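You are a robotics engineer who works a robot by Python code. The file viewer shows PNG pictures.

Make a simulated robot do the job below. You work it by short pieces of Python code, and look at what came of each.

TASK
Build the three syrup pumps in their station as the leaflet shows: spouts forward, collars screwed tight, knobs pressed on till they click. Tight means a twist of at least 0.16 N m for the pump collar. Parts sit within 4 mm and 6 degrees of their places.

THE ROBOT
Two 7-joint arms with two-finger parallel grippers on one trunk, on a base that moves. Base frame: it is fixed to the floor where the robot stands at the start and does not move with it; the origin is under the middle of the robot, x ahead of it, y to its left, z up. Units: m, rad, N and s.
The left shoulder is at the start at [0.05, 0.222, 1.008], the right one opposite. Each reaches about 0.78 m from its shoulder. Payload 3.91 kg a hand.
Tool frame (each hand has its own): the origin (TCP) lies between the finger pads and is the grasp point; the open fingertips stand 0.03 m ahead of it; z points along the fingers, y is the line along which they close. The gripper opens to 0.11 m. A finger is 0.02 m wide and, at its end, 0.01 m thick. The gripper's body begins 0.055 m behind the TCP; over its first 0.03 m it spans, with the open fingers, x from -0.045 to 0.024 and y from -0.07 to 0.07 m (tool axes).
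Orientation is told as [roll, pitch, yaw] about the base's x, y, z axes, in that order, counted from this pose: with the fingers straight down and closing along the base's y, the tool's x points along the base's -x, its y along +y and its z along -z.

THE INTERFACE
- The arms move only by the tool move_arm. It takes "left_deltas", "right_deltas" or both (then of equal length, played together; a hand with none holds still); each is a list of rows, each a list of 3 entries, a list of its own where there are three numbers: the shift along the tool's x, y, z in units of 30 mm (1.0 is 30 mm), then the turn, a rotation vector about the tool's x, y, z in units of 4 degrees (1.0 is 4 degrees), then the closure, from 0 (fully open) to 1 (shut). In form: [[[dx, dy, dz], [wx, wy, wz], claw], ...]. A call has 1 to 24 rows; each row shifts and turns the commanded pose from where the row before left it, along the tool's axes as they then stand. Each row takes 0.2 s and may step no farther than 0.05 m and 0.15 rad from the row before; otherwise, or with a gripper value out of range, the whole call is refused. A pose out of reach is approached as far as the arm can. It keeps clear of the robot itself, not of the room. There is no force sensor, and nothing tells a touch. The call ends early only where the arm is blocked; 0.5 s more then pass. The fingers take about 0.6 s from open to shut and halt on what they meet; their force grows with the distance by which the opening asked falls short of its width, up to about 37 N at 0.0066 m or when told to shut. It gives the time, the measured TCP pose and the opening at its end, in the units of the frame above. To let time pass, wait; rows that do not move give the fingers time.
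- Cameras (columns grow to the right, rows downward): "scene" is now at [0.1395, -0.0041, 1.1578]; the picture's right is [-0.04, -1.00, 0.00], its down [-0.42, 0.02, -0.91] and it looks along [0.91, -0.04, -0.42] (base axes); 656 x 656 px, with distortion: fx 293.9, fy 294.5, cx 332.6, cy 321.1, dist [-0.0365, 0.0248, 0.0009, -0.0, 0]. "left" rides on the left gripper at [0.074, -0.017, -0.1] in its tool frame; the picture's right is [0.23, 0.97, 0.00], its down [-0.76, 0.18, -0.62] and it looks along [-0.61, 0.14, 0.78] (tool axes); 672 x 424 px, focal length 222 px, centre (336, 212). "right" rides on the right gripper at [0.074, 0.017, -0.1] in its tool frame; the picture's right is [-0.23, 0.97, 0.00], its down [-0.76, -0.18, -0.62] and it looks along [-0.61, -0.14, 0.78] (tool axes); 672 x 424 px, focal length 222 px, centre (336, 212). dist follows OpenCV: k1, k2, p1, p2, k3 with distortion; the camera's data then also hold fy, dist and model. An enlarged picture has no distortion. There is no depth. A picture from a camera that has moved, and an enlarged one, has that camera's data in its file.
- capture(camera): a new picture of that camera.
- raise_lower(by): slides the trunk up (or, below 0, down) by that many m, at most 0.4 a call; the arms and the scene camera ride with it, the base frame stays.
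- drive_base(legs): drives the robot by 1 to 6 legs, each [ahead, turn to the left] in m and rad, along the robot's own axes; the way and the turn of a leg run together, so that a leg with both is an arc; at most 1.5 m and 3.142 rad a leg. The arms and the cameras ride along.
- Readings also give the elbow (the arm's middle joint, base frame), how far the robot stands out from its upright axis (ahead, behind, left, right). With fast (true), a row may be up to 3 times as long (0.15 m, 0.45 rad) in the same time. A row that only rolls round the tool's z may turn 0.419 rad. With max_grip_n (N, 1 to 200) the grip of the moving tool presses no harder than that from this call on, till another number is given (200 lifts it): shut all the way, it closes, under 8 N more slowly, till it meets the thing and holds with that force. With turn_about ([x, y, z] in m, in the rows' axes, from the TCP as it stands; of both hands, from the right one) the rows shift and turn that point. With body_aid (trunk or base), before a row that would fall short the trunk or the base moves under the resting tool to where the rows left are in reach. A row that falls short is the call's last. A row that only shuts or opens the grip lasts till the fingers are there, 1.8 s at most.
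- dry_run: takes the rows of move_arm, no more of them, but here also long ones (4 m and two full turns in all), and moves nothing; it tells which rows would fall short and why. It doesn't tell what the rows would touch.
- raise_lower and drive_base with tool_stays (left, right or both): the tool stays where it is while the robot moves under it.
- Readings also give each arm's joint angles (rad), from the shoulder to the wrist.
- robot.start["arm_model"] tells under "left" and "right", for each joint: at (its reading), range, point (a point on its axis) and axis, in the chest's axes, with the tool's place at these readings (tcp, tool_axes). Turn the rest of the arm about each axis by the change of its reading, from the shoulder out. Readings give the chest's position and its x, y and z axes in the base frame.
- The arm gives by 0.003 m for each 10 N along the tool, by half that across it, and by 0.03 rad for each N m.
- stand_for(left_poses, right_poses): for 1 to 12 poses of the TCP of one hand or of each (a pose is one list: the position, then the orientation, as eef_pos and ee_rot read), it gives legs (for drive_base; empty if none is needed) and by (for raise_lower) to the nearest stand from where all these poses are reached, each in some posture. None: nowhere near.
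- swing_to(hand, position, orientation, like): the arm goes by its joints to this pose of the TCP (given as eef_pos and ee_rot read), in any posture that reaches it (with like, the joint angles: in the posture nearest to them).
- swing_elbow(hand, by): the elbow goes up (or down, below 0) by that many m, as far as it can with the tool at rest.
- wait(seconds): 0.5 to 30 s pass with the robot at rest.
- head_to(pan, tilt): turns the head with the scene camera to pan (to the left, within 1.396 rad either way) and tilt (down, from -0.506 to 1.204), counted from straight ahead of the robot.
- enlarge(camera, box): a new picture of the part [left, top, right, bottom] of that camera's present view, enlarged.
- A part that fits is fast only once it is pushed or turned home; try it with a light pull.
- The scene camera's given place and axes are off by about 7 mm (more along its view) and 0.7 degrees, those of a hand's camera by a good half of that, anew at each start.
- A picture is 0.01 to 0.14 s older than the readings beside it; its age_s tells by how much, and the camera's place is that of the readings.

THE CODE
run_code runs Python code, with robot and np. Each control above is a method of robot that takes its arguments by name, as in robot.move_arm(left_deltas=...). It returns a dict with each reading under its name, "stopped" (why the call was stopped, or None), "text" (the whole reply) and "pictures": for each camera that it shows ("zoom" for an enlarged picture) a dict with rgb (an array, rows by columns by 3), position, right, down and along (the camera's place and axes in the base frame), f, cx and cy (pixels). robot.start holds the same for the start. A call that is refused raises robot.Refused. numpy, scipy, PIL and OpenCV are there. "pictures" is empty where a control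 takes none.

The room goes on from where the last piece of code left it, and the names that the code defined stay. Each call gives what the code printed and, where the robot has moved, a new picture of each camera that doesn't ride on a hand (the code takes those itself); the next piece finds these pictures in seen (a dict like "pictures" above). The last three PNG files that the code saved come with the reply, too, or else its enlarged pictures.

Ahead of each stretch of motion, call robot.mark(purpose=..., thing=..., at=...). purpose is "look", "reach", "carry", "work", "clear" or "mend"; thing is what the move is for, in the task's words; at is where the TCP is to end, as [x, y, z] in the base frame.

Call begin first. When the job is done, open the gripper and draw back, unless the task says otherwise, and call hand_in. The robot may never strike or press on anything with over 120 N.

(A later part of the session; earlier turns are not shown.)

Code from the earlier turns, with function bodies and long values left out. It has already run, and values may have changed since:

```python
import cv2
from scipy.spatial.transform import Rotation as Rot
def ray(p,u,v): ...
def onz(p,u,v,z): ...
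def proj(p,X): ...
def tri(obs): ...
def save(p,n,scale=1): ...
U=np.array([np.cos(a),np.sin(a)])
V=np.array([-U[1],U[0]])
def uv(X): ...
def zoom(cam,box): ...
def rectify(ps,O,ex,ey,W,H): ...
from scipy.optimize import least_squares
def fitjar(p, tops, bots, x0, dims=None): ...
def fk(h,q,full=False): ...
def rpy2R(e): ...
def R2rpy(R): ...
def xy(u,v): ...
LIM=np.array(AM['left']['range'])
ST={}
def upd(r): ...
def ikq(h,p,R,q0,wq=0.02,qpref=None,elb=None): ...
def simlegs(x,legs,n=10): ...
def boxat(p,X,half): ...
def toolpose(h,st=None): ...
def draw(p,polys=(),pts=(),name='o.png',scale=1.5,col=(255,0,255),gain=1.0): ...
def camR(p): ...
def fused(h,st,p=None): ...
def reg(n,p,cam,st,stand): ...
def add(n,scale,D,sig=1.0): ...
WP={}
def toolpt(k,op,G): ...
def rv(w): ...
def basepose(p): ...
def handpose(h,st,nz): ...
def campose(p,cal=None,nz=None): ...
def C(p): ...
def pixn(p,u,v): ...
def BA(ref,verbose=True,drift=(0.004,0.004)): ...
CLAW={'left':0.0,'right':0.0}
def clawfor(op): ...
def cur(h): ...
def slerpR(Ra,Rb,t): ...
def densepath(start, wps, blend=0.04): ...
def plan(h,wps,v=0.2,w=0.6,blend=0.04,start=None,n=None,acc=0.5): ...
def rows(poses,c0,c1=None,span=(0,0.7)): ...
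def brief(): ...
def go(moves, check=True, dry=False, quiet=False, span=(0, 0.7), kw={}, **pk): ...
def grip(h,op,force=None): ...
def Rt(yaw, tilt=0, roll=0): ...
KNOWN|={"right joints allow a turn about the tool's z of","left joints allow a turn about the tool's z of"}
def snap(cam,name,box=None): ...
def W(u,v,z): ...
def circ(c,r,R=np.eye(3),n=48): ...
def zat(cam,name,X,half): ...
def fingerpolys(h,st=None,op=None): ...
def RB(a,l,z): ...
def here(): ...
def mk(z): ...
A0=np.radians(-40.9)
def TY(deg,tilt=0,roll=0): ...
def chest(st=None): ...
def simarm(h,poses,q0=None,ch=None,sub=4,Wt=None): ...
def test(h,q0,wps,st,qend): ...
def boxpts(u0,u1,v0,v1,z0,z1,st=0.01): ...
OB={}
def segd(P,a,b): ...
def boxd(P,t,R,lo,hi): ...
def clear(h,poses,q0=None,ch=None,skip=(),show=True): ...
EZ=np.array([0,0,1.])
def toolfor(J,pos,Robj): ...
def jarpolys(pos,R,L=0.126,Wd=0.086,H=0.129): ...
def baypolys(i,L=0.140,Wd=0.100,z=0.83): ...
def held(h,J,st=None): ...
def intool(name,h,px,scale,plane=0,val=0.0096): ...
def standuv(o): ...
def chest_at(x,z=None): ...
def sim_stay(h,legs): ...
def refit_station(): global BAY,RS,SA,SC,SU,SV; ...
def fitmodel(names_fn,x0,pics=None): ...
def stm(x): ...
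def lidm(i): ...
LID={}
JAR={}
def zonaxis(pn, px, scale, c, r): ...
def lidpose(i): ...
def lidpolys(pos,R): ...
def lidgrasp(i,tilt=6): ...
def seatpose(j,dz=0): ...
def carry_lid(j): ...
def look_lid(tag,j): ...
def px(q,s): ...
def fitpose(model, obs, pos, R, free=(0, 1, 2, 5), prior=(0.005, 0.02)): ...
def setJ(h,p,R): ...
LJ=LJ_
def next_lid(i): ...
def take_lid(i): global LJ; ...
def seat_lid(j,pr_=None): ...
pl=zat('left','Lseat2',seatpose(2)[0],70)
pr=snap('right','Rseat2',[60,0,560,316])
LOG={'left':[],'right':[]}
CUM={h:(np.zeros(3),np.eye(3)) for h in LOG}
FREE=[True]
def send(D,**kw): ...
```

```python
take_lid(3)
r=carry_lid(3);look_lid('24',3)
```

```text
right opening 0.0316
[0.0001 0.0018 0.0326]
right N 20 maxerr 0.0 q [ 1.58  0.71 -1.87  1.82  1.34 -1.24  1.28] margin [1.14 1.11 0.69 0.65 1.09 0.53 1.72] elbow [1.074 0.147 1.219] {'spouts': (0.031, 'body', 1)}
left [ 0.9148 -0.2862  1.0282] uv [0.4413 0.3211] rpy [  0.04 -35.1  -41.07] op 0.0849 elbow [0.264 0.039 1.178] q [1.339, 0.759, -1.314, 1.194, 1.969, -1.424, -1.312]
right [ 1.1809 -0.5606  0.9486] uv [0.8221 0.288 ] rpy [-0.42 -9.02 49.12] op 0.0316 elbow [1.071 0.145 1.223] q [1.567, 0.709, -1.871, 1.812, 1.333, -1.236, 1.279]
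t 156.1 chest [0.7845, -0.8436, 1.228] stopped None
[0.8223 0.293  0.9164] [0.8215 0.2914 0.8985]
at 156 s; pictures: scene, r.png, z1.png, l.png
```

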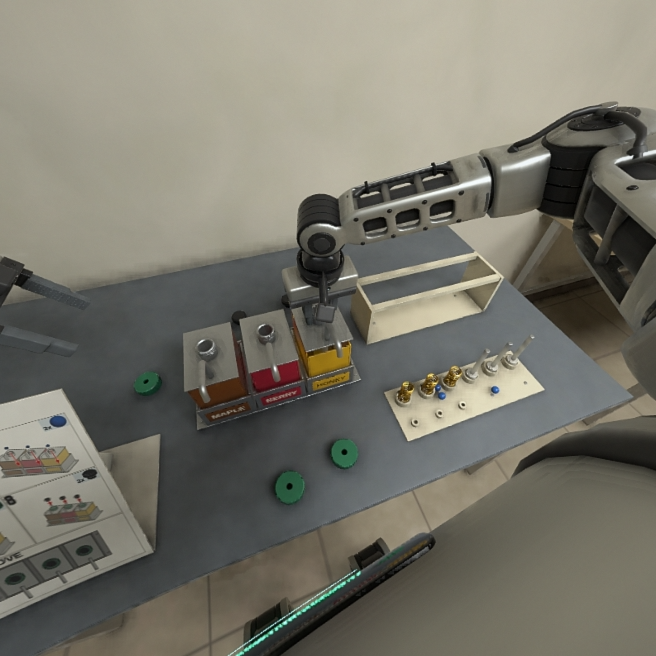

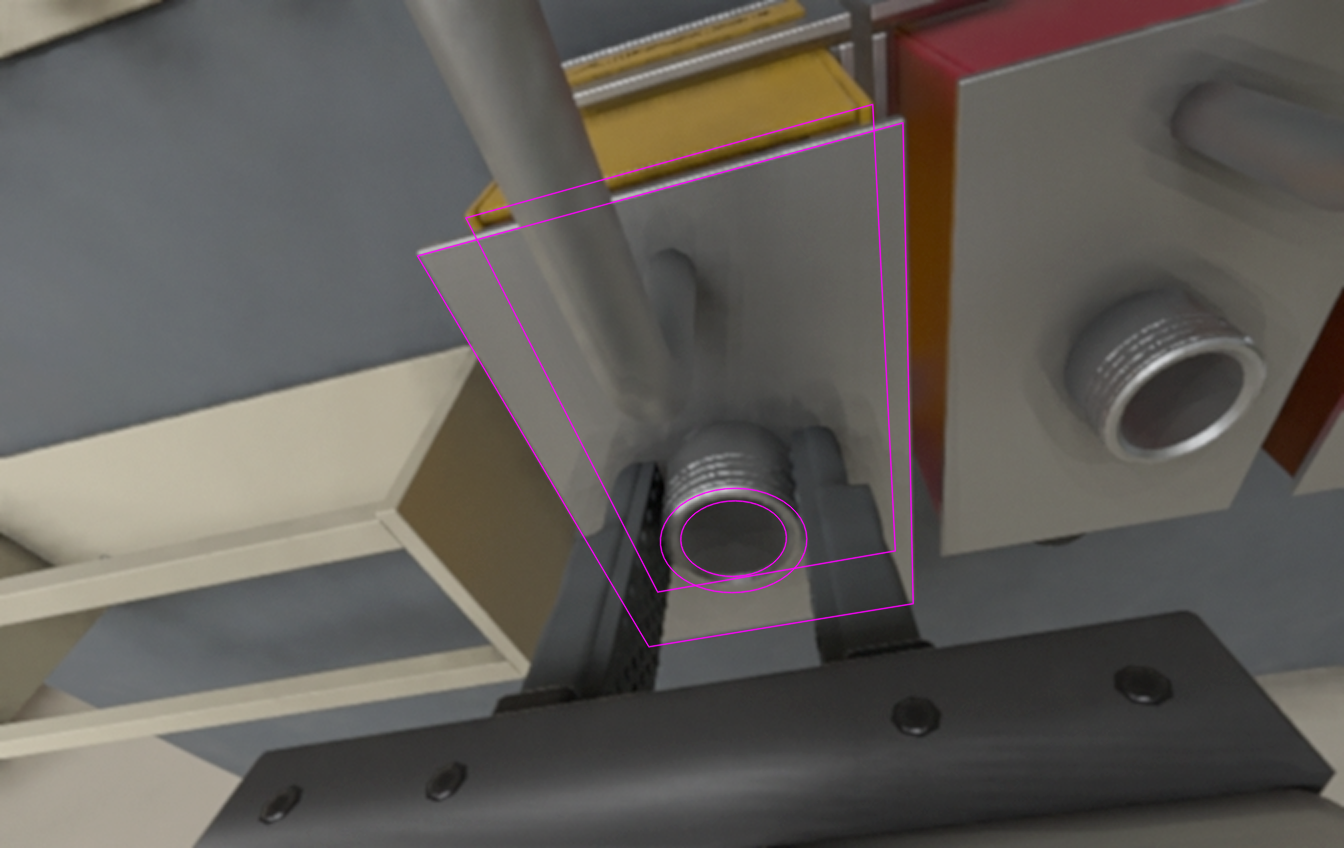

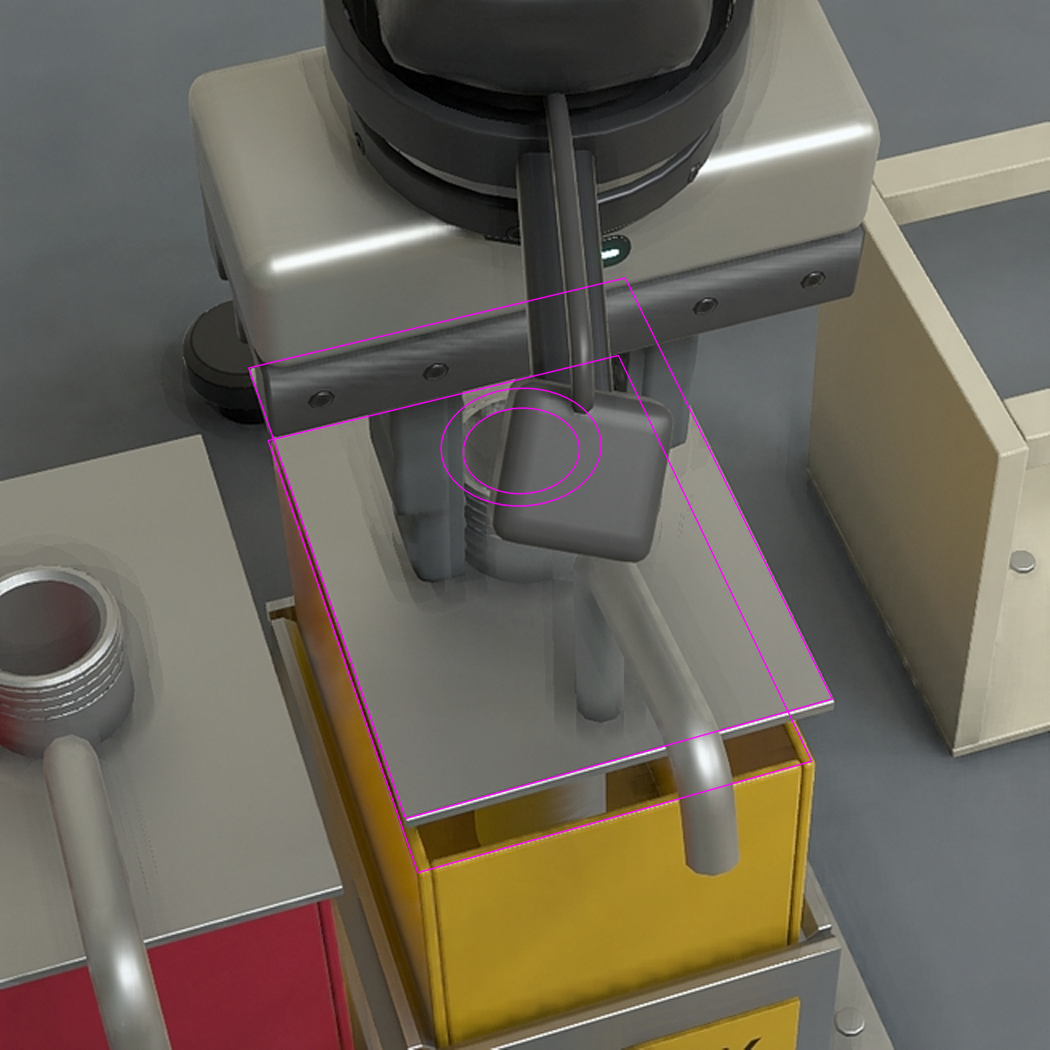

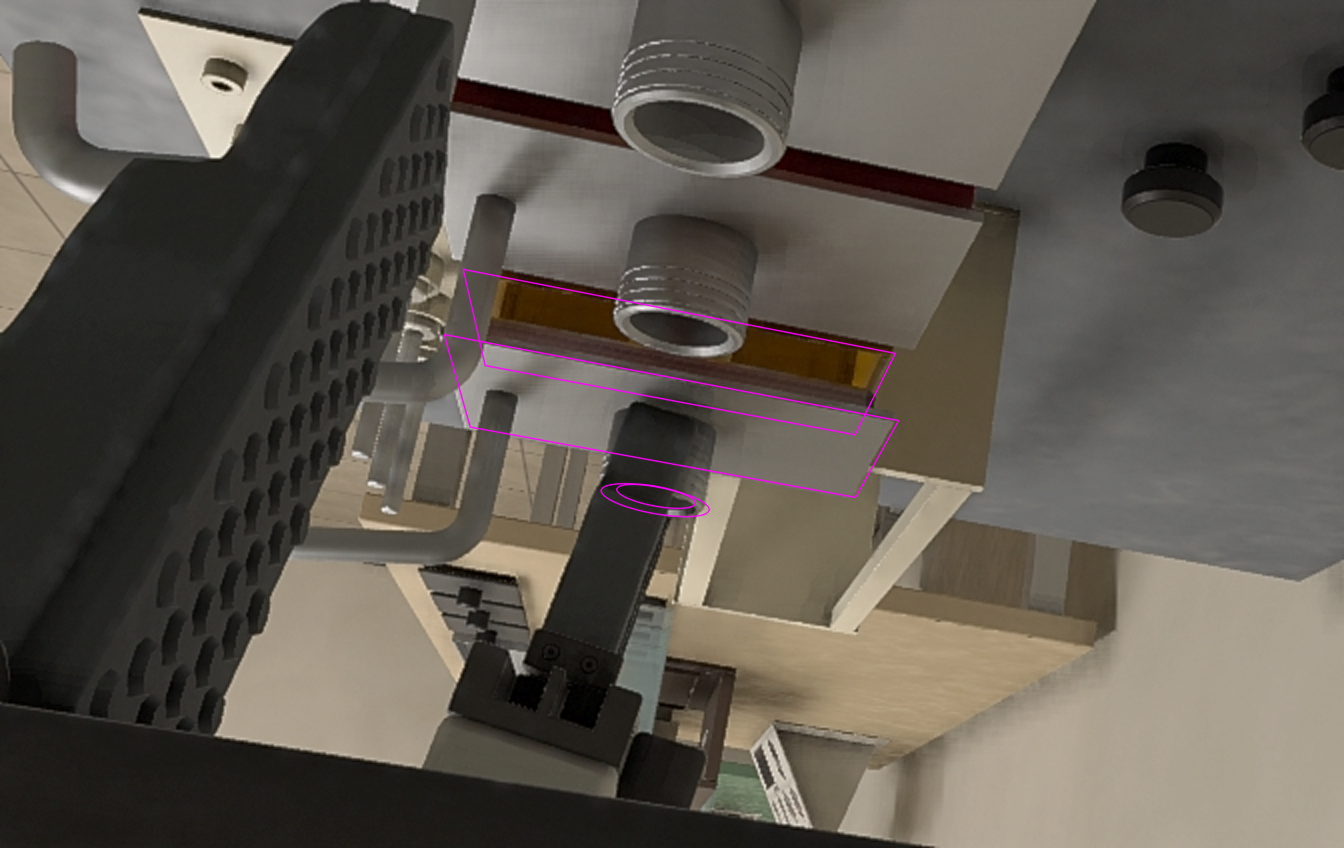

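```python
FREE[0]=False;pos=seat_lid(3);FREE[0]=True
ps=snap('scene','S25tray',[380,325,500,445]);draw(ps,name='z2.png',scale=1.6,gain=1.1)
ps=snap('scene','S25tray2',[440,315,560,435]);draw(ps,name='z3.png',scale=1.6,gain=1.1)
def cmdfit(h,show=True,last=12):
    L=[l for l in LOG[h] if l[2]][-last:]
    (pc,Rc),(pm,Rm)=L[0][0],L[0][1];Ri=Rm@Rc.T;pi=pm-Ri@pc
    def res(x):
        R=rv(x[3:])@Ri;p=pi+x[:3]
        return np.concatenate([np.r_[(p+R@l[0][0]-l[1][0])/0.001,Rot.from_matrix(R@l[0][1]@l[1][1].T).as_rotvec()/0.004] for l in L])
    x=least_squares(res,np.zeros(6),x_scale=0.001).x;R=rv(x[3:])@Ri;p=pi+x[:3]
    if show:
        for l in LOG[h][-last:]:
            d=l[1][0]-(p+R@l[0][0]);print(l[3],l[2],(np.r_[d[:2]@U,d[:2]@V,d[2]]*1000).round(1),(Rot.from_matrix(l[1][1]@(R@l[0][1]).T).as_rotvec()*1000).round(1))
    return p+R@CUM[h][0],R@CUM[h][1]
cmdfit('right')
```

```text
seated [0.8211 0.2916 0.8994] [0.8215 0.2914 0.8985]
144.6 True [0.3 0.3 0.8] [ 1.7 -1.6 -2.8]
148.7 True [-1.4  0.7  1. ] [2.3 2.7 3. ]
150.1 True [ 0.1 -0.7 -0.5] [-0.4  0.6  1.2]
151.0 True [ 0.1 -0.7 -0.4] [-1.1  0.   1.1]
156.1 True [ 0.9  0.4 -0.8] [-2.7 -2.7  1.4]
157.6 False [0.7 0.5 1.3] [ 0.6 -1.7  0. ]
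at 158 s; pictures: scene, z1.png, z2.png, z3.png
```

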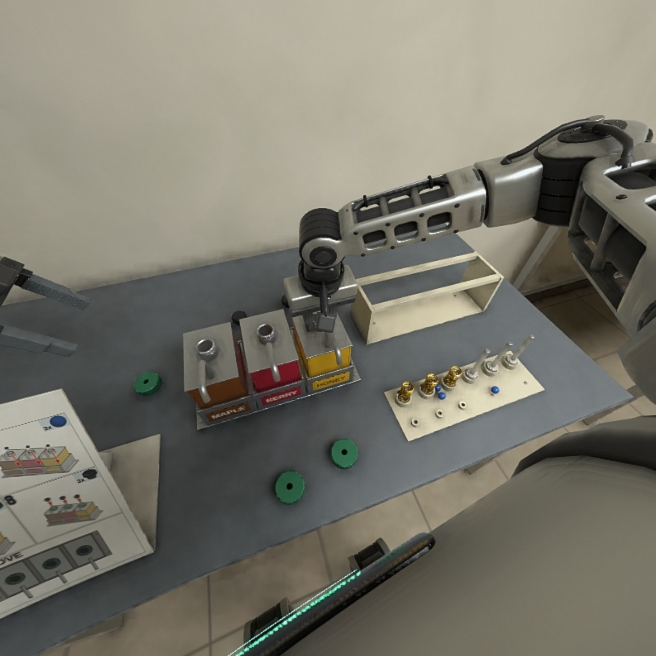

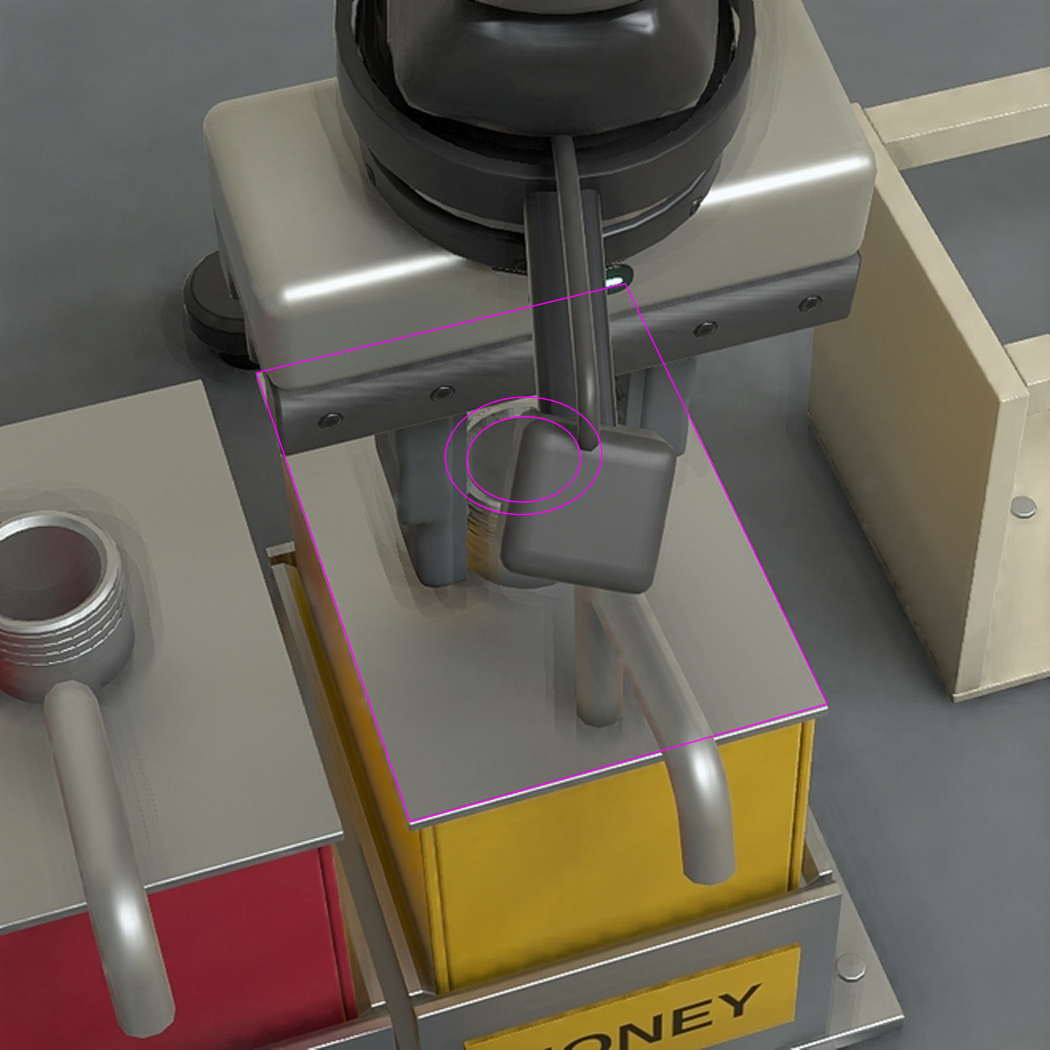

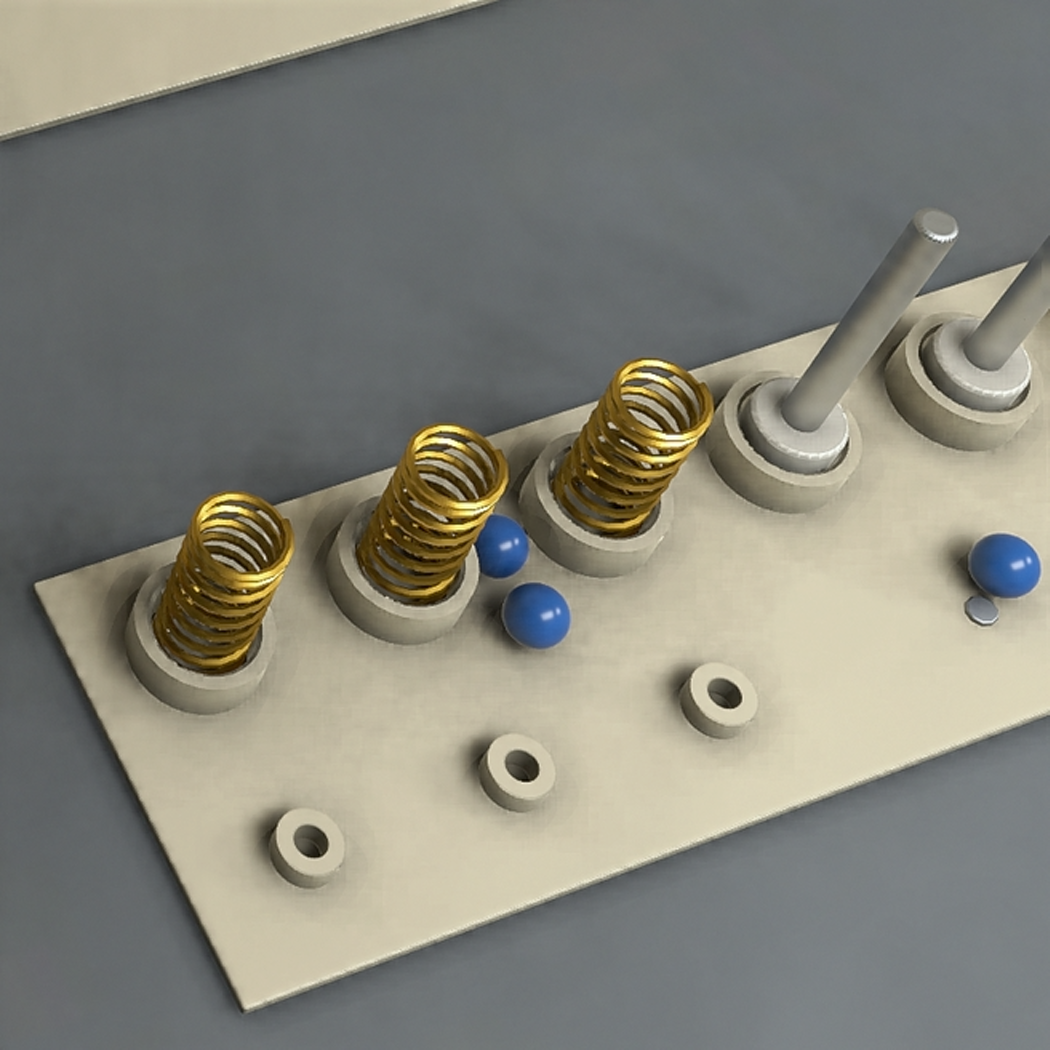

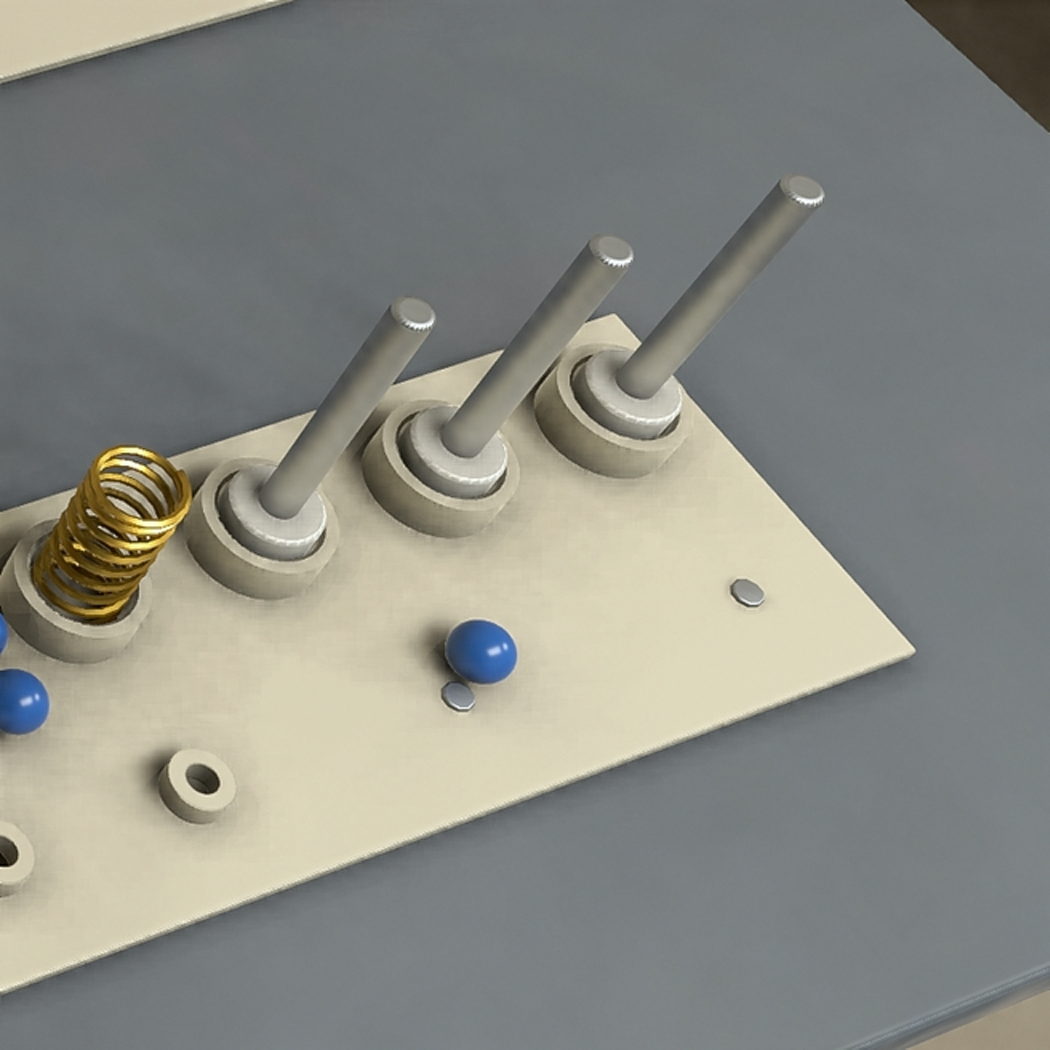

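```python
add('S25tray',1.6,dict(trayBL=(33,582),trayFL=(244,1011),ballA=(1004,565),ballB=(536,615),ballC=(497,546),p1=(936,223),seat3=(724,692),seat2=(521,765),seat1=(310,840),scr1=(981,609)))
add('S25tray2',1.6,dict(trayBR=(613,314),trayFR=(915,650),ballA=(481,651),p1=(413,311),p2=(611,249),p3=(802,189),seat3=(202,778),scr1=(459,695),scr2=(747,591)))
add('S8tray',1.6,dict(seat2=(352,674),seat1=(203,712)))
sd=BA(3,drift=(0.001,0.0007))
for k in('ballA','ballB','ballC','p1','p2','p3','seat3','trayBL','trayFL','trayFR'): print(k,uv(WP[k]),(sd[k]*1000).round(1))
for k,q in dict(A=(1004,565),B=(536,615),C=(497,546)).items(): print(k,uv(onz(C('S25tray'),*px(q,1.6),0.7725)))
for q in[(97,333),(177,232),(108,165),(20,115)]: print('cam',intool('S18','left',q,1.6,1,-0.034)*1000)
for q in[(790,190),(783,322),(745,97)]: print('block',intool('S18','left',q,1.6,0,-0.045)*1000)
TU=(WP['p3']-WP['p1']);TU[2]=0;TU/=np.linalg.norm(TU);TV=np.cross(EZ,TU)
pc=(WP['p1']+WP['p2']+WP['p3'])/3
CUP=[np.array([*(pc+TU*0.055*(i-4))[:2],0.764]) for i in range(6)]
po=[circ(c+EZ*0.014,0.018) for c in CUP]+[circ(c+EZ*0.06,0.011) for c in CUP[:3]]+[circ(c,0.018) for c in CUP]
draw(C('S25tray'),po,name='z1.png',scale=1.6)
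```

```text
rms 0.7742554397444147 worst [(('L6b', 'left:tip-+'), np.float64(3.2)), (('Z4', 'l1FL'), np.float64(2.6)), (('R19a', 'k2'), np.float64(2.5)), (('S3b', 'l1FL'), np.float64(2.4)), (('S3f', 'left:tip-+'), np.float64(2.4))]
scene [ -6.291   -1.2775  -4.0147 -12.6646   3.7264  -4.7204] +- [0.5865 0.759  0.7699 1.2116 1.025  0.9738]
left [-1.4478 -1.574   6.7442  9.3194 -4.4251 -4.2853] +- [0.1143 0.3346 0.4675 1.1574 0.8567 0.8749]
right [ 2.285  -0.8791 -1.233   0.9606  6.5019 -1.9296] +- [0.1598 0.3613 0.48   1.5367 1.2851 1.231 ]
geo [  9.6029   1.0841  29.6665  23.4839  25.1852  45.9103 -64.3415] drift {0: array([0.3566, 0.1588, 0.0461]), 1: array([-0.5982,  0.6179, -0.1397]), 2: array([ 0.1752, -0.5432,  0.4586])}
ballA [1.1535 0.0986 0.7732] [1.1 0.8 1.3]
ballB [1.0363 0.1249 0.773 ] [0.9 0.6 1.2]
ballC [1.0347 0.1422 0.7777] [4.  0.7 5.8]
p1 [1.1238 0.1466 0.8688] [1.  0.6 1.1]
p2 [1.1786 0.1459 0.8695] [1.2 0.7 1.2]
p3 [1.2348 0.1458 0.8692] [1.4 0.9 1.3]
seat3 [1.0676 0.0929 0.7731] [0.9 0.7 1.2]
trayBL [0.9275 0.1768 0.7627] [0.8 0.5 1.1]
trayFL [0.9259 0.0662 0.765 ] [0.7 0.6 1. ]
trayFR [1.2642 0.0655 0.7648] [1.3 1.  1.5]
A [1.1539 0.0988 0.7725]
B [1.0365 0.1249 0.7725]
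C [1.0376 0.1442 0.7725]
cam [  76.2536  -34.     -103.0381]
cam [  61.7057  -34.     -122.8934]
cam [  69.497   -34.     -138.3796]
cam [  79.6716  -34.     -149.8947]
block [-45.     -12.2019 -92.4874]
block [-45.     -15.6234 -59.9002]
block [-45.      19.7204 -87.9301]
at 158 s; pictures: z1.png
```

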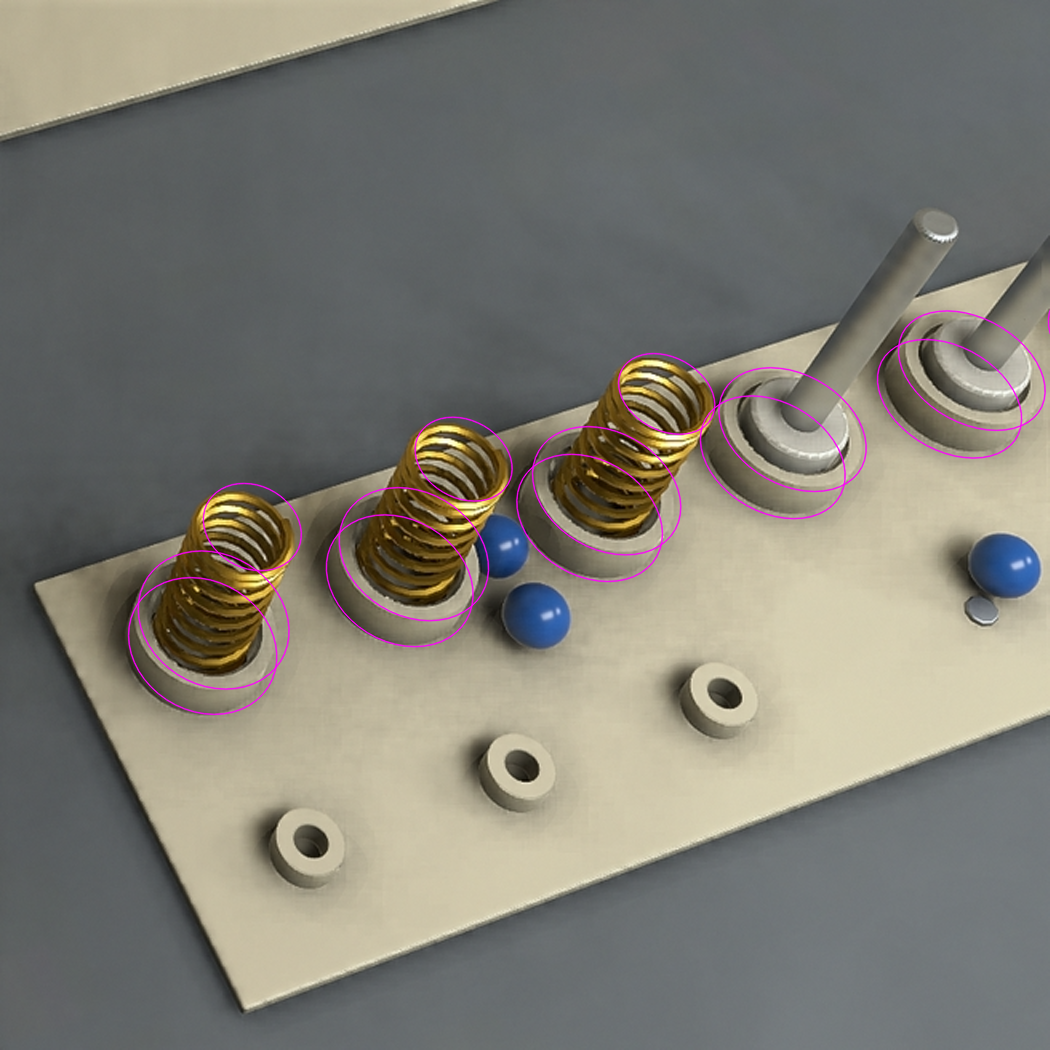

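```python
def rays(p,uvs):
    uvs=np.array(uvs,float);x=(uvs[:,0]-p['cx'])/p['f'];y=(uvs[:,1]-p['cy'])/p['f']
    d=np.c_[x,y,np.ones(len(x))]@np.array([p['right'],p['down'],p['along']]);return d/np.linalg.norm(d,axis=1)[:,None]
def findball(p,X,rad=0.008):
    im=p['rgb'].astype(float);b=(im[...,2]-im[...,0])/(im.sum(2)+30);b=cv2.GaussianBlur(b,(0,0),1.0)
    c=proj(p,X)[0];rp=p['f']*rad/((X-p['position'])@p['along'])
    n,lab=cv2.connectedComponents((b>0.13).astype(np.uint8));best=None
    for i in range(1,n):
        ys,xs=np.nonzero(lab==i)
        if len(xs)<0.2*np.pi*rp**2: continue
        dd=np.hypot(xs.mean()-c[0],ys.mean()-c[1])
        if best is None or dd<best[0]: best=(dd,i)
    if best is None: return None
    ct=max(cv2.findContours((lab==best[1]).astype(np.uint8),cv2.RETR_EXTERNAL,cv2.CHAIN_APPROX_NONE)[0],key=len)[:,0].astype(float)
    D=rays(p,ct);rng=np.random.default_rng(0);bi=None
    for _ in range(400):
        k=rng.choice(len(D),3,replace=False)
        try: a=np.linalg.solve(D[k],np.ones(3))
        except: continue
        ca=1/np.linalg.norm(a)
        if ca>=1: continue
        e=(np.arccos(np.clip(D@a*ca,-1,1))-np.arccos(ca))*p['f'];inl=np.abs(e)<1.2;sc=inl.sum()-3*(e>2).sum()
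        if bi is None or sc>bi[0]: bi=(sc,inl)
    a=np.linalg.lstsq(D[bi[1]],np.ones(bi[1].sum()),rcond=None)[0];ca=1/np.linalg.norm(a)
    return p['position'],a*ca,np.sqrt(1-ca*ca),bi[1].mean()
def ballz(res,z): o,d=res[:2];t=(z-o[2])/d[2];return o+t*d,t*res[2]
for k in 'ABC':
    rs=findball(C('S25tray'),WP['ball'+k]);X,rad=ballz(rs,0.7725);print(k,uv(X),rad,rs[3]);WP['ball'+k]=X
OB['pumps']=np.concatenate([boxpts(0.567,0.867,0.227,0.358,0.83,0.899,0.015)]+[boxpts(u-0.016,u+0.016,0.276,0.308,0.9,0.924,0.008) for u in(0.612,0.718,0.822)]+[boxpts(u-0.006,u+0.006,0.165,0.25,0.925,0.958,0.006) for u in(0.612,0.718,0.822)])
for k in('spouts','red','brown','yellow'): OB.pop(k,None)
OB['rack']=boxpts(0.944,1.29,0.30,0.425,0.76,0.885,0.015)
def rodpts(c,r,z0,z1): return np.concatenate([circ([c[0],c[1],z],r,n=10) for z in np.linspace(z0,z1,int((z1-z0)/0.006)+2)])
for i in range(3): OB['spring%d'%(i+1)]=rodpts(CUP[i],0.011,0.78,0.825);OB['plunger%d'%(i+1)]=rodpts(CUP[i+3],0.005,0.78,0.87)
def clear(h,poses,q0=None,ch=None,skip=(),show=True,thr=0.05):
    o=simarm(h,poses,q0,ch);best={};sy=-1 if h=='left' else 1
    for i,((q,pts,err),(t,R)) in enumerate(zip(o,poses[1:])):
        for n,P in OB.items():
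            if n in skip: continue
            ds={'upper':segd(P,pts[1],pts[3])-0.06,'elbow':segd(P,pts[3],pts[3])-0.075,'fore':segd(P,pts[3],pts[5])-0.05,
                'wrist':segd(P,pts[5],t-R[:,2]*0.16)-0.055,'body':min(boxd(P,t,R,[-0.025,-0.07,-0.115],[0.025,0.07,-0.055]),boxd(P,t,R,[-0.045,-0.022,-0.115],[0.0,0.022,-0.055])),
                'cam':segd(P,t+R@[0.083,0.019*sy,-0.124],t+R@[0.06,0.015*sy,-0.15])-0.026}
            k=min(ds,key=ds.get)
            if n not in best or ds[k]<best[n][0]: best[n]=(round(ds[k],3),k,i+1)
    Q=np.array([x[0] for x in o]);mg=np.minimum(Q-LIM[:,0],LIM[:,1]-Q).min(0)
    if show: print(h,'N',len(o),'maxerr',round(max(x[2] for x in o),4),'q',Q[-1].round(2),'margin',mg.round(2),'elbow',uv(o[-1][1][3]).round(3),{k:(float(v[0]),)+v[1:] for k,v in best.items() if v[0]<thr})
    return Q[-1]
t0,R0_=cur('right');RA=TY(92,10);BT=np.array([0.002,0,0.0255]);tA=WP['ballA']-RA@BT
wps=[(t0+EZ*0.085,None),(tA+EZ*0.17-TV*0.02,RA),(tA+EZ*0.04-TV*0.005,RA)]
q=clear('right',plan('right',wps+[(tA,RA)],blend=0.04))
```

```text
A [1.1545 0.0985 0.7725] 0.007056422677227769 1.0
B [1.037  0.1249 0.7725] 0.00709818729620224 0.9636363636363636
C [1.0377 0.1443 0.7725] 0.0071662736152227485 0.696969696969697
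right N 19 maxerr 0.0 q [ 1.63  1.71 -2.56  1.88  1.04 -0.55  0.54] margin [1.27 0.43 0.   0.16 1.43 0.66 1.71] elbow [ 1.22  -0.107  1.209] {'pumps': (0.032, 'body', 1), 'plunger1': (0.013, 'body', 19), 'plunger2': (0.01, 'body', 19), 'spring3': (0.044, 'body', 19), 'plunger3': (0.029, 'body', 19)}
at 158 s; pictures: none, as the robot has not moved
```

```python
def cmd(h):
    return cmdfit(h,show=False,last=14) if sum(l[2] for l in LOG[h])>=3 else cur(h)
def go(moves,check=True,dry=False,quiet=False,span=(0,0.7),kw={},**pk):
    st={h:cmd(h) for h in moves}
    for h in moves:
        dd=np.linalg.norm(st[h][0]-cur(h)[0])
        if dd>0.004: print('note: commanded-measured',h,dd)
        assert dd<0.02
    N=max(len(plan(h,m[0],start=st[h],**pk))-1 for h,m in moves.items())
    D={h:rows(plan(h,m[0],n=N,start=st[h],**pk),CLAW[h],None if m[1] is None else clawfor(m[1]),span) for h,m in moves.items()}
    if check or dry:
        Dd=D if N<=24 else {h:rows(plan(h,m[0],n=24,start=st[h],**pk),CLAW[h]) for h,m in moves.items()}
        o=robot.dry_run(**{h+'_deltas':Dd[h] for h in D})
        if 'would fall short' in o['text'] or dry:
            print('DRY:',N,o['text']);return None
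    r=send(D,**kw)
    if not quiet:
        for h in moves:
            t,R=cur(h);print(h,'uvz',uv(t),'rpy',np.degrees(R2rpy(R)-[0,0,A0]).round(2),'op',ST[h+'_opening'],'elbow',uv(ST[h+'_elbow']).round(3),'q',ST[h+'_joint angles'],'t',ST['t'])
    return r
for k in 'ABC': WP['ball'+k]=ballz(findball(C('S25tray'),WP['ball'+k],0.007),0.7715)[0]
tA=WP['ballA']-RA@BT
robot.mark(purpose='clear',thing='pump lid',at=(t0+EZ*0.08).tolist())
FREE[0]=False;grip('right',0.052);FREE[0]=True
robot.mark(purpose='reach',thing='first ball',at=tA.tolist())
wps=[(t0+EZ*0.085,None),(tA+EZ*0.17-TV*0.02,RA),(tA+EZ*0.04-TV*0.005,RA)]
r=go({'right':(wps,0.034)},blend=0.04,span=(0.3,0.8))
pr=snap('right','R26',[60,0,560,316]);draw(C(pr),[circ(WP['ballA'],0.007)]+[circ(c+EZ*0.014,0.0167) for c in CUP],name='r.png',scale=2,gain=1.1)
```

```text
right opening 0.0524
right uvz [1.1567 0.0909 0.837 ] rpy [ 0.14 -9.89 92.08] op 0.0344 elbow [ 1.218 -0.147  1.215] q [1.538, 1.859, -2.32, 1.981, 1.121, -0.702, 0.391] t 162.2
at 162 s; pictures: scene, r.png
```

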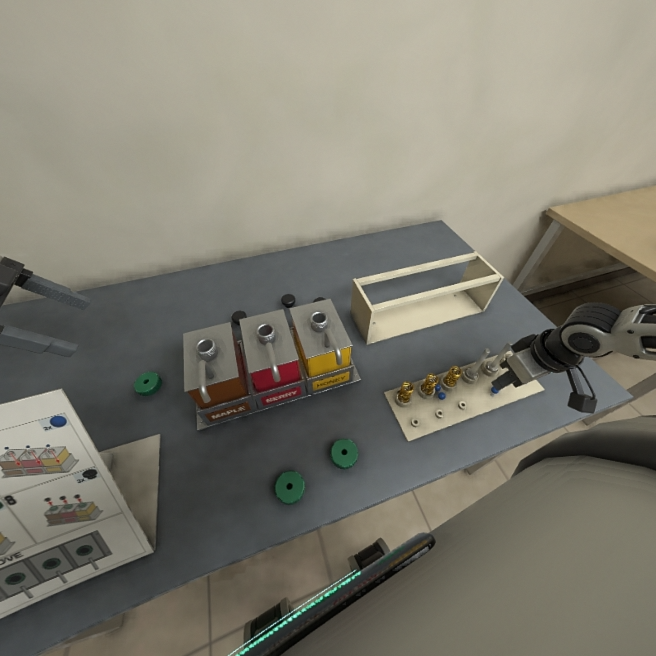

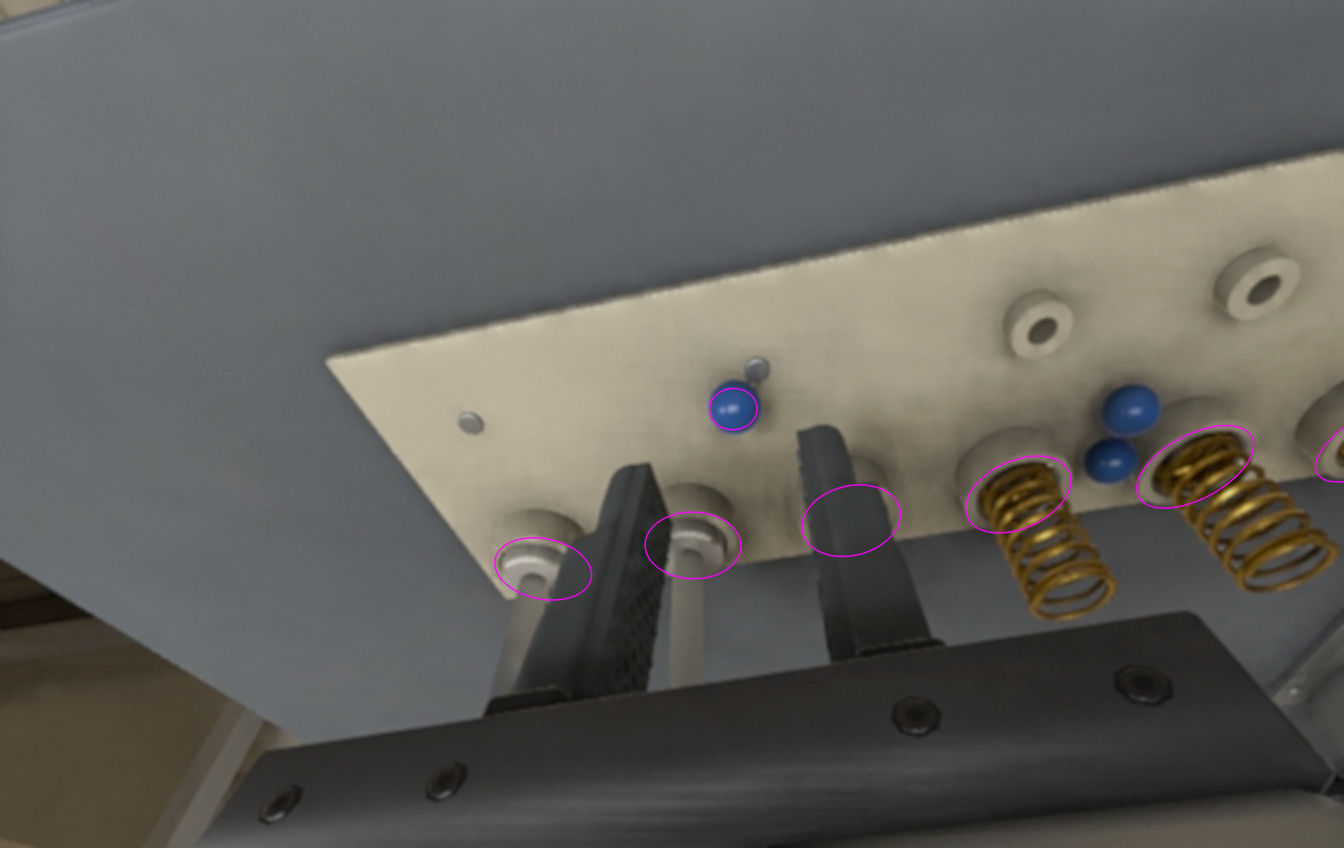

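```python
add('R26',2,dict(trayFR=(326,360),scr2=(470,422),scr1=(757,368),seat3=(1042,330),seat2=(1263,290)))
for k in 'ABC':
    for pn in('R26','S25tray'):
        rs=findball(C(pn),WP['ball'+k],0.007);q=proj(C(pn),rs[0]+rs[1])[0];add(pn,1,{'ball'+k:q},0.7)
        print(k,pn,uv(ballz(rs,0.7715)[0]),ballz(rs,0.7715)[1],round(rs[3],2))
ps=snap('scene','S26n',[180,285,360,425]);pl=zat('left','L26n',seatpose(2)[0]+EZ*0.01,95)
po=sum([lidpolys(*seatpose(j)) for j in(1,2,3)],[])
draw(ps,name='z1.png',scale=2,gain=1.1);draw(pl,name='l.png',scale=2,gain=1.2);print(ps['rgb'].shape)
```

```text
A R26 [1.1547 0.0982 0.7715] 0.006955614765941241 1.0
A S25tray [1.1553 0.0988 0.7715] 0.007068791836592287 1.0
B R26 [1.0428 0.1311 0.7715] 0.015332996382578394 0.3
B S25tray [1.0376 0.1252 0.7715] 0.007110629664507254 0.96
C R26 [1.0428 0.1311 0.7715] 0.015332996382578394 0.3
C S25tray [1.0383 0.1446 0.7715] 0.0071788353316123415 0.7
(656, 656, 3)
at 162 s; pictures: z1.png, l.png
```

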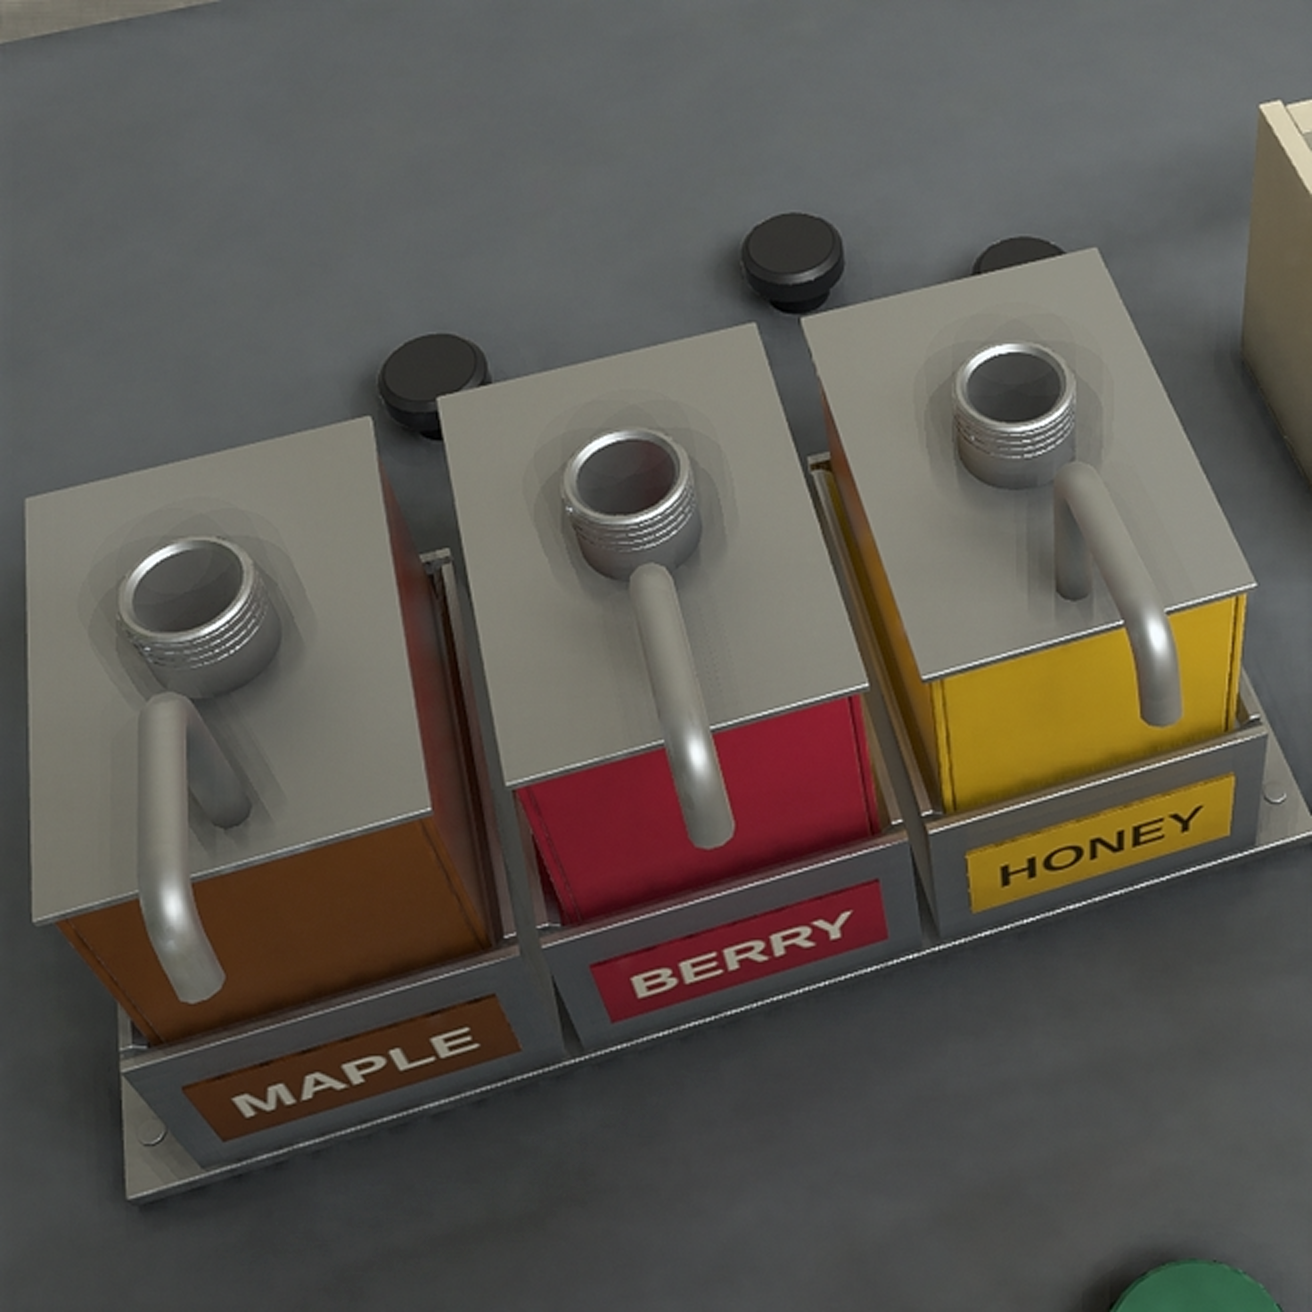

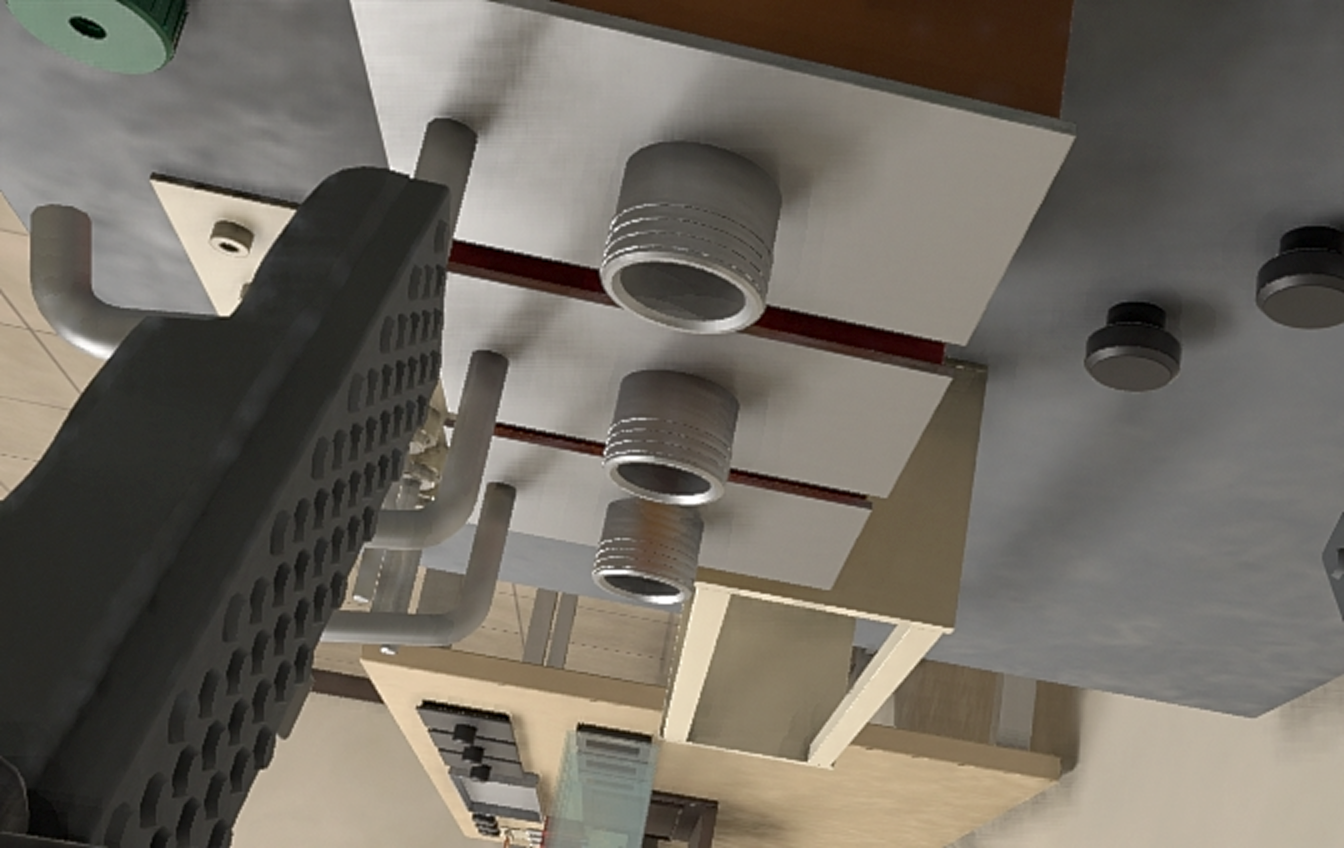

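```python
add('R26',2,dict(ballB=(1131,410),ballC=(1111,461)))
add('S26n',2,dict(l4BL=(25,498),l4BR=(372,416),l4FR=(432,808),l4FL=(33,920),l5BL=(437,398),l5BR=(754,323),l5FR=(868,686),l5FL=(505,784),l6BL=(801,319),l6BR=(1097,248),l6FR=(1255,583),l6FL=(923,679),n4=(187,589),n5=(625,475),n6=(1014,385),k2=(792,245),scrLF=(151,1130),scrRF=(1274,793),plFL=(128,1198)))
add('L26n',2,dict(l4BL=(1074,136),l4BR=(964,346),l5BL=(951,379),l5BR=(887,499),l6BL=(872,510),l6BR=(831,589),n4=(683,290),n5=(664,479),n6=(643,585),k2=(1132,372),k1=(1307,303),c1n=(88,27),seat1=(229,245)))
sd=BA(3,drift=(0.001,0.0007))
NECK={}
for j in(1,2,3):
    x,e=fitmodel(lidm(j+3),np.array([*JAR[j][:3],0.8985,0.0447,0.0647,0.9233]));LID[j+3]=x;NECK[j]=np.array([x[0],x[1],x[6]]);print('lid',j,uv([*x[:2],0])[:2],np.degrees(x[2]-A0).round(2),x[3:],round(e,2),uv(WP['n%d'%(j+3)]))
for k in('ballA','ballB','ballC','scr1','trayFR'): print(k,uv(WP[k]),(sd[k]*1000).round(1))
```

```text
rms 8.395933997926337 worst [(('L26n', 'k1'), np.float64(134.9)), (('L26n', 'k2'), np.float64(93.3)), (('L6b', 'left:tip-+'), np.float64(3.0)), (('Z4', 'l1FL'), np.float64(2.8)), (('R19a', 'k2'), np.float64(2.6))]
scene [ -6.3558  -1.4096  -4.7427 -13.1826   3.9326  -4.2573] +- [0.5562 0.7297 0.7327 1.1374 0.9432 0.8718]
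left [-1.4925 -1.2897  6.3668 10.606  -3.9674 -4.2895] +- [0.1116 0.3268 0.4633 1.0678 0.8029 0.8526]
right [ 2.3022 -0.6275 -1.6214  1.6314  6.3857 -2.144 ] +- [0.1537 0.3561 0.4755 1.5132 1.2209 1.126 ]
geo [  9.6281   1.1742  29.4858  23.4674  25.2233  45.9789 -64.7053] drift {0: array([0.0916, 0.4205, 0.0781]), 1: array([-0.7383,  0.8862,  0.0334]), 2: array([ 0.1849, -0.3782,  0.6337])}
lid 1 [0.6112 0.2928] -0.06 [0.8982 0.045  0.0646 0.9218] 0.23 [0.6112 0.2929 0.9217]
lid 2 [0.7186 0.2934] -0.35 [0.8982 0.0447 0.0648 0.9222] 0.36 [0.7186 0.2937 0.9221]
lid 3 [0.8215 0.291 ] -0.12 [0.8974 0.0447 0.0647 0.9218] 0.35 [0.8215 0.291  0.9218]
ballA [1.1545 0.0979 0.7724] [0.6 0.5 0.9]
ballB [1.0368 0.1242 0.7727] [0.5 0.5 0.8]
ballC [1.0375 0.1435 0.7728] [0.6 0.5 0.9]
scr1 [1.1465 0.092  0.7647] [0.7 0.5 1. ]
trayFR [1.2648 0.0647 0.7642] [1.1 0.7 1.3]
at 162 s; pictures: none, as the robot has not moved
```

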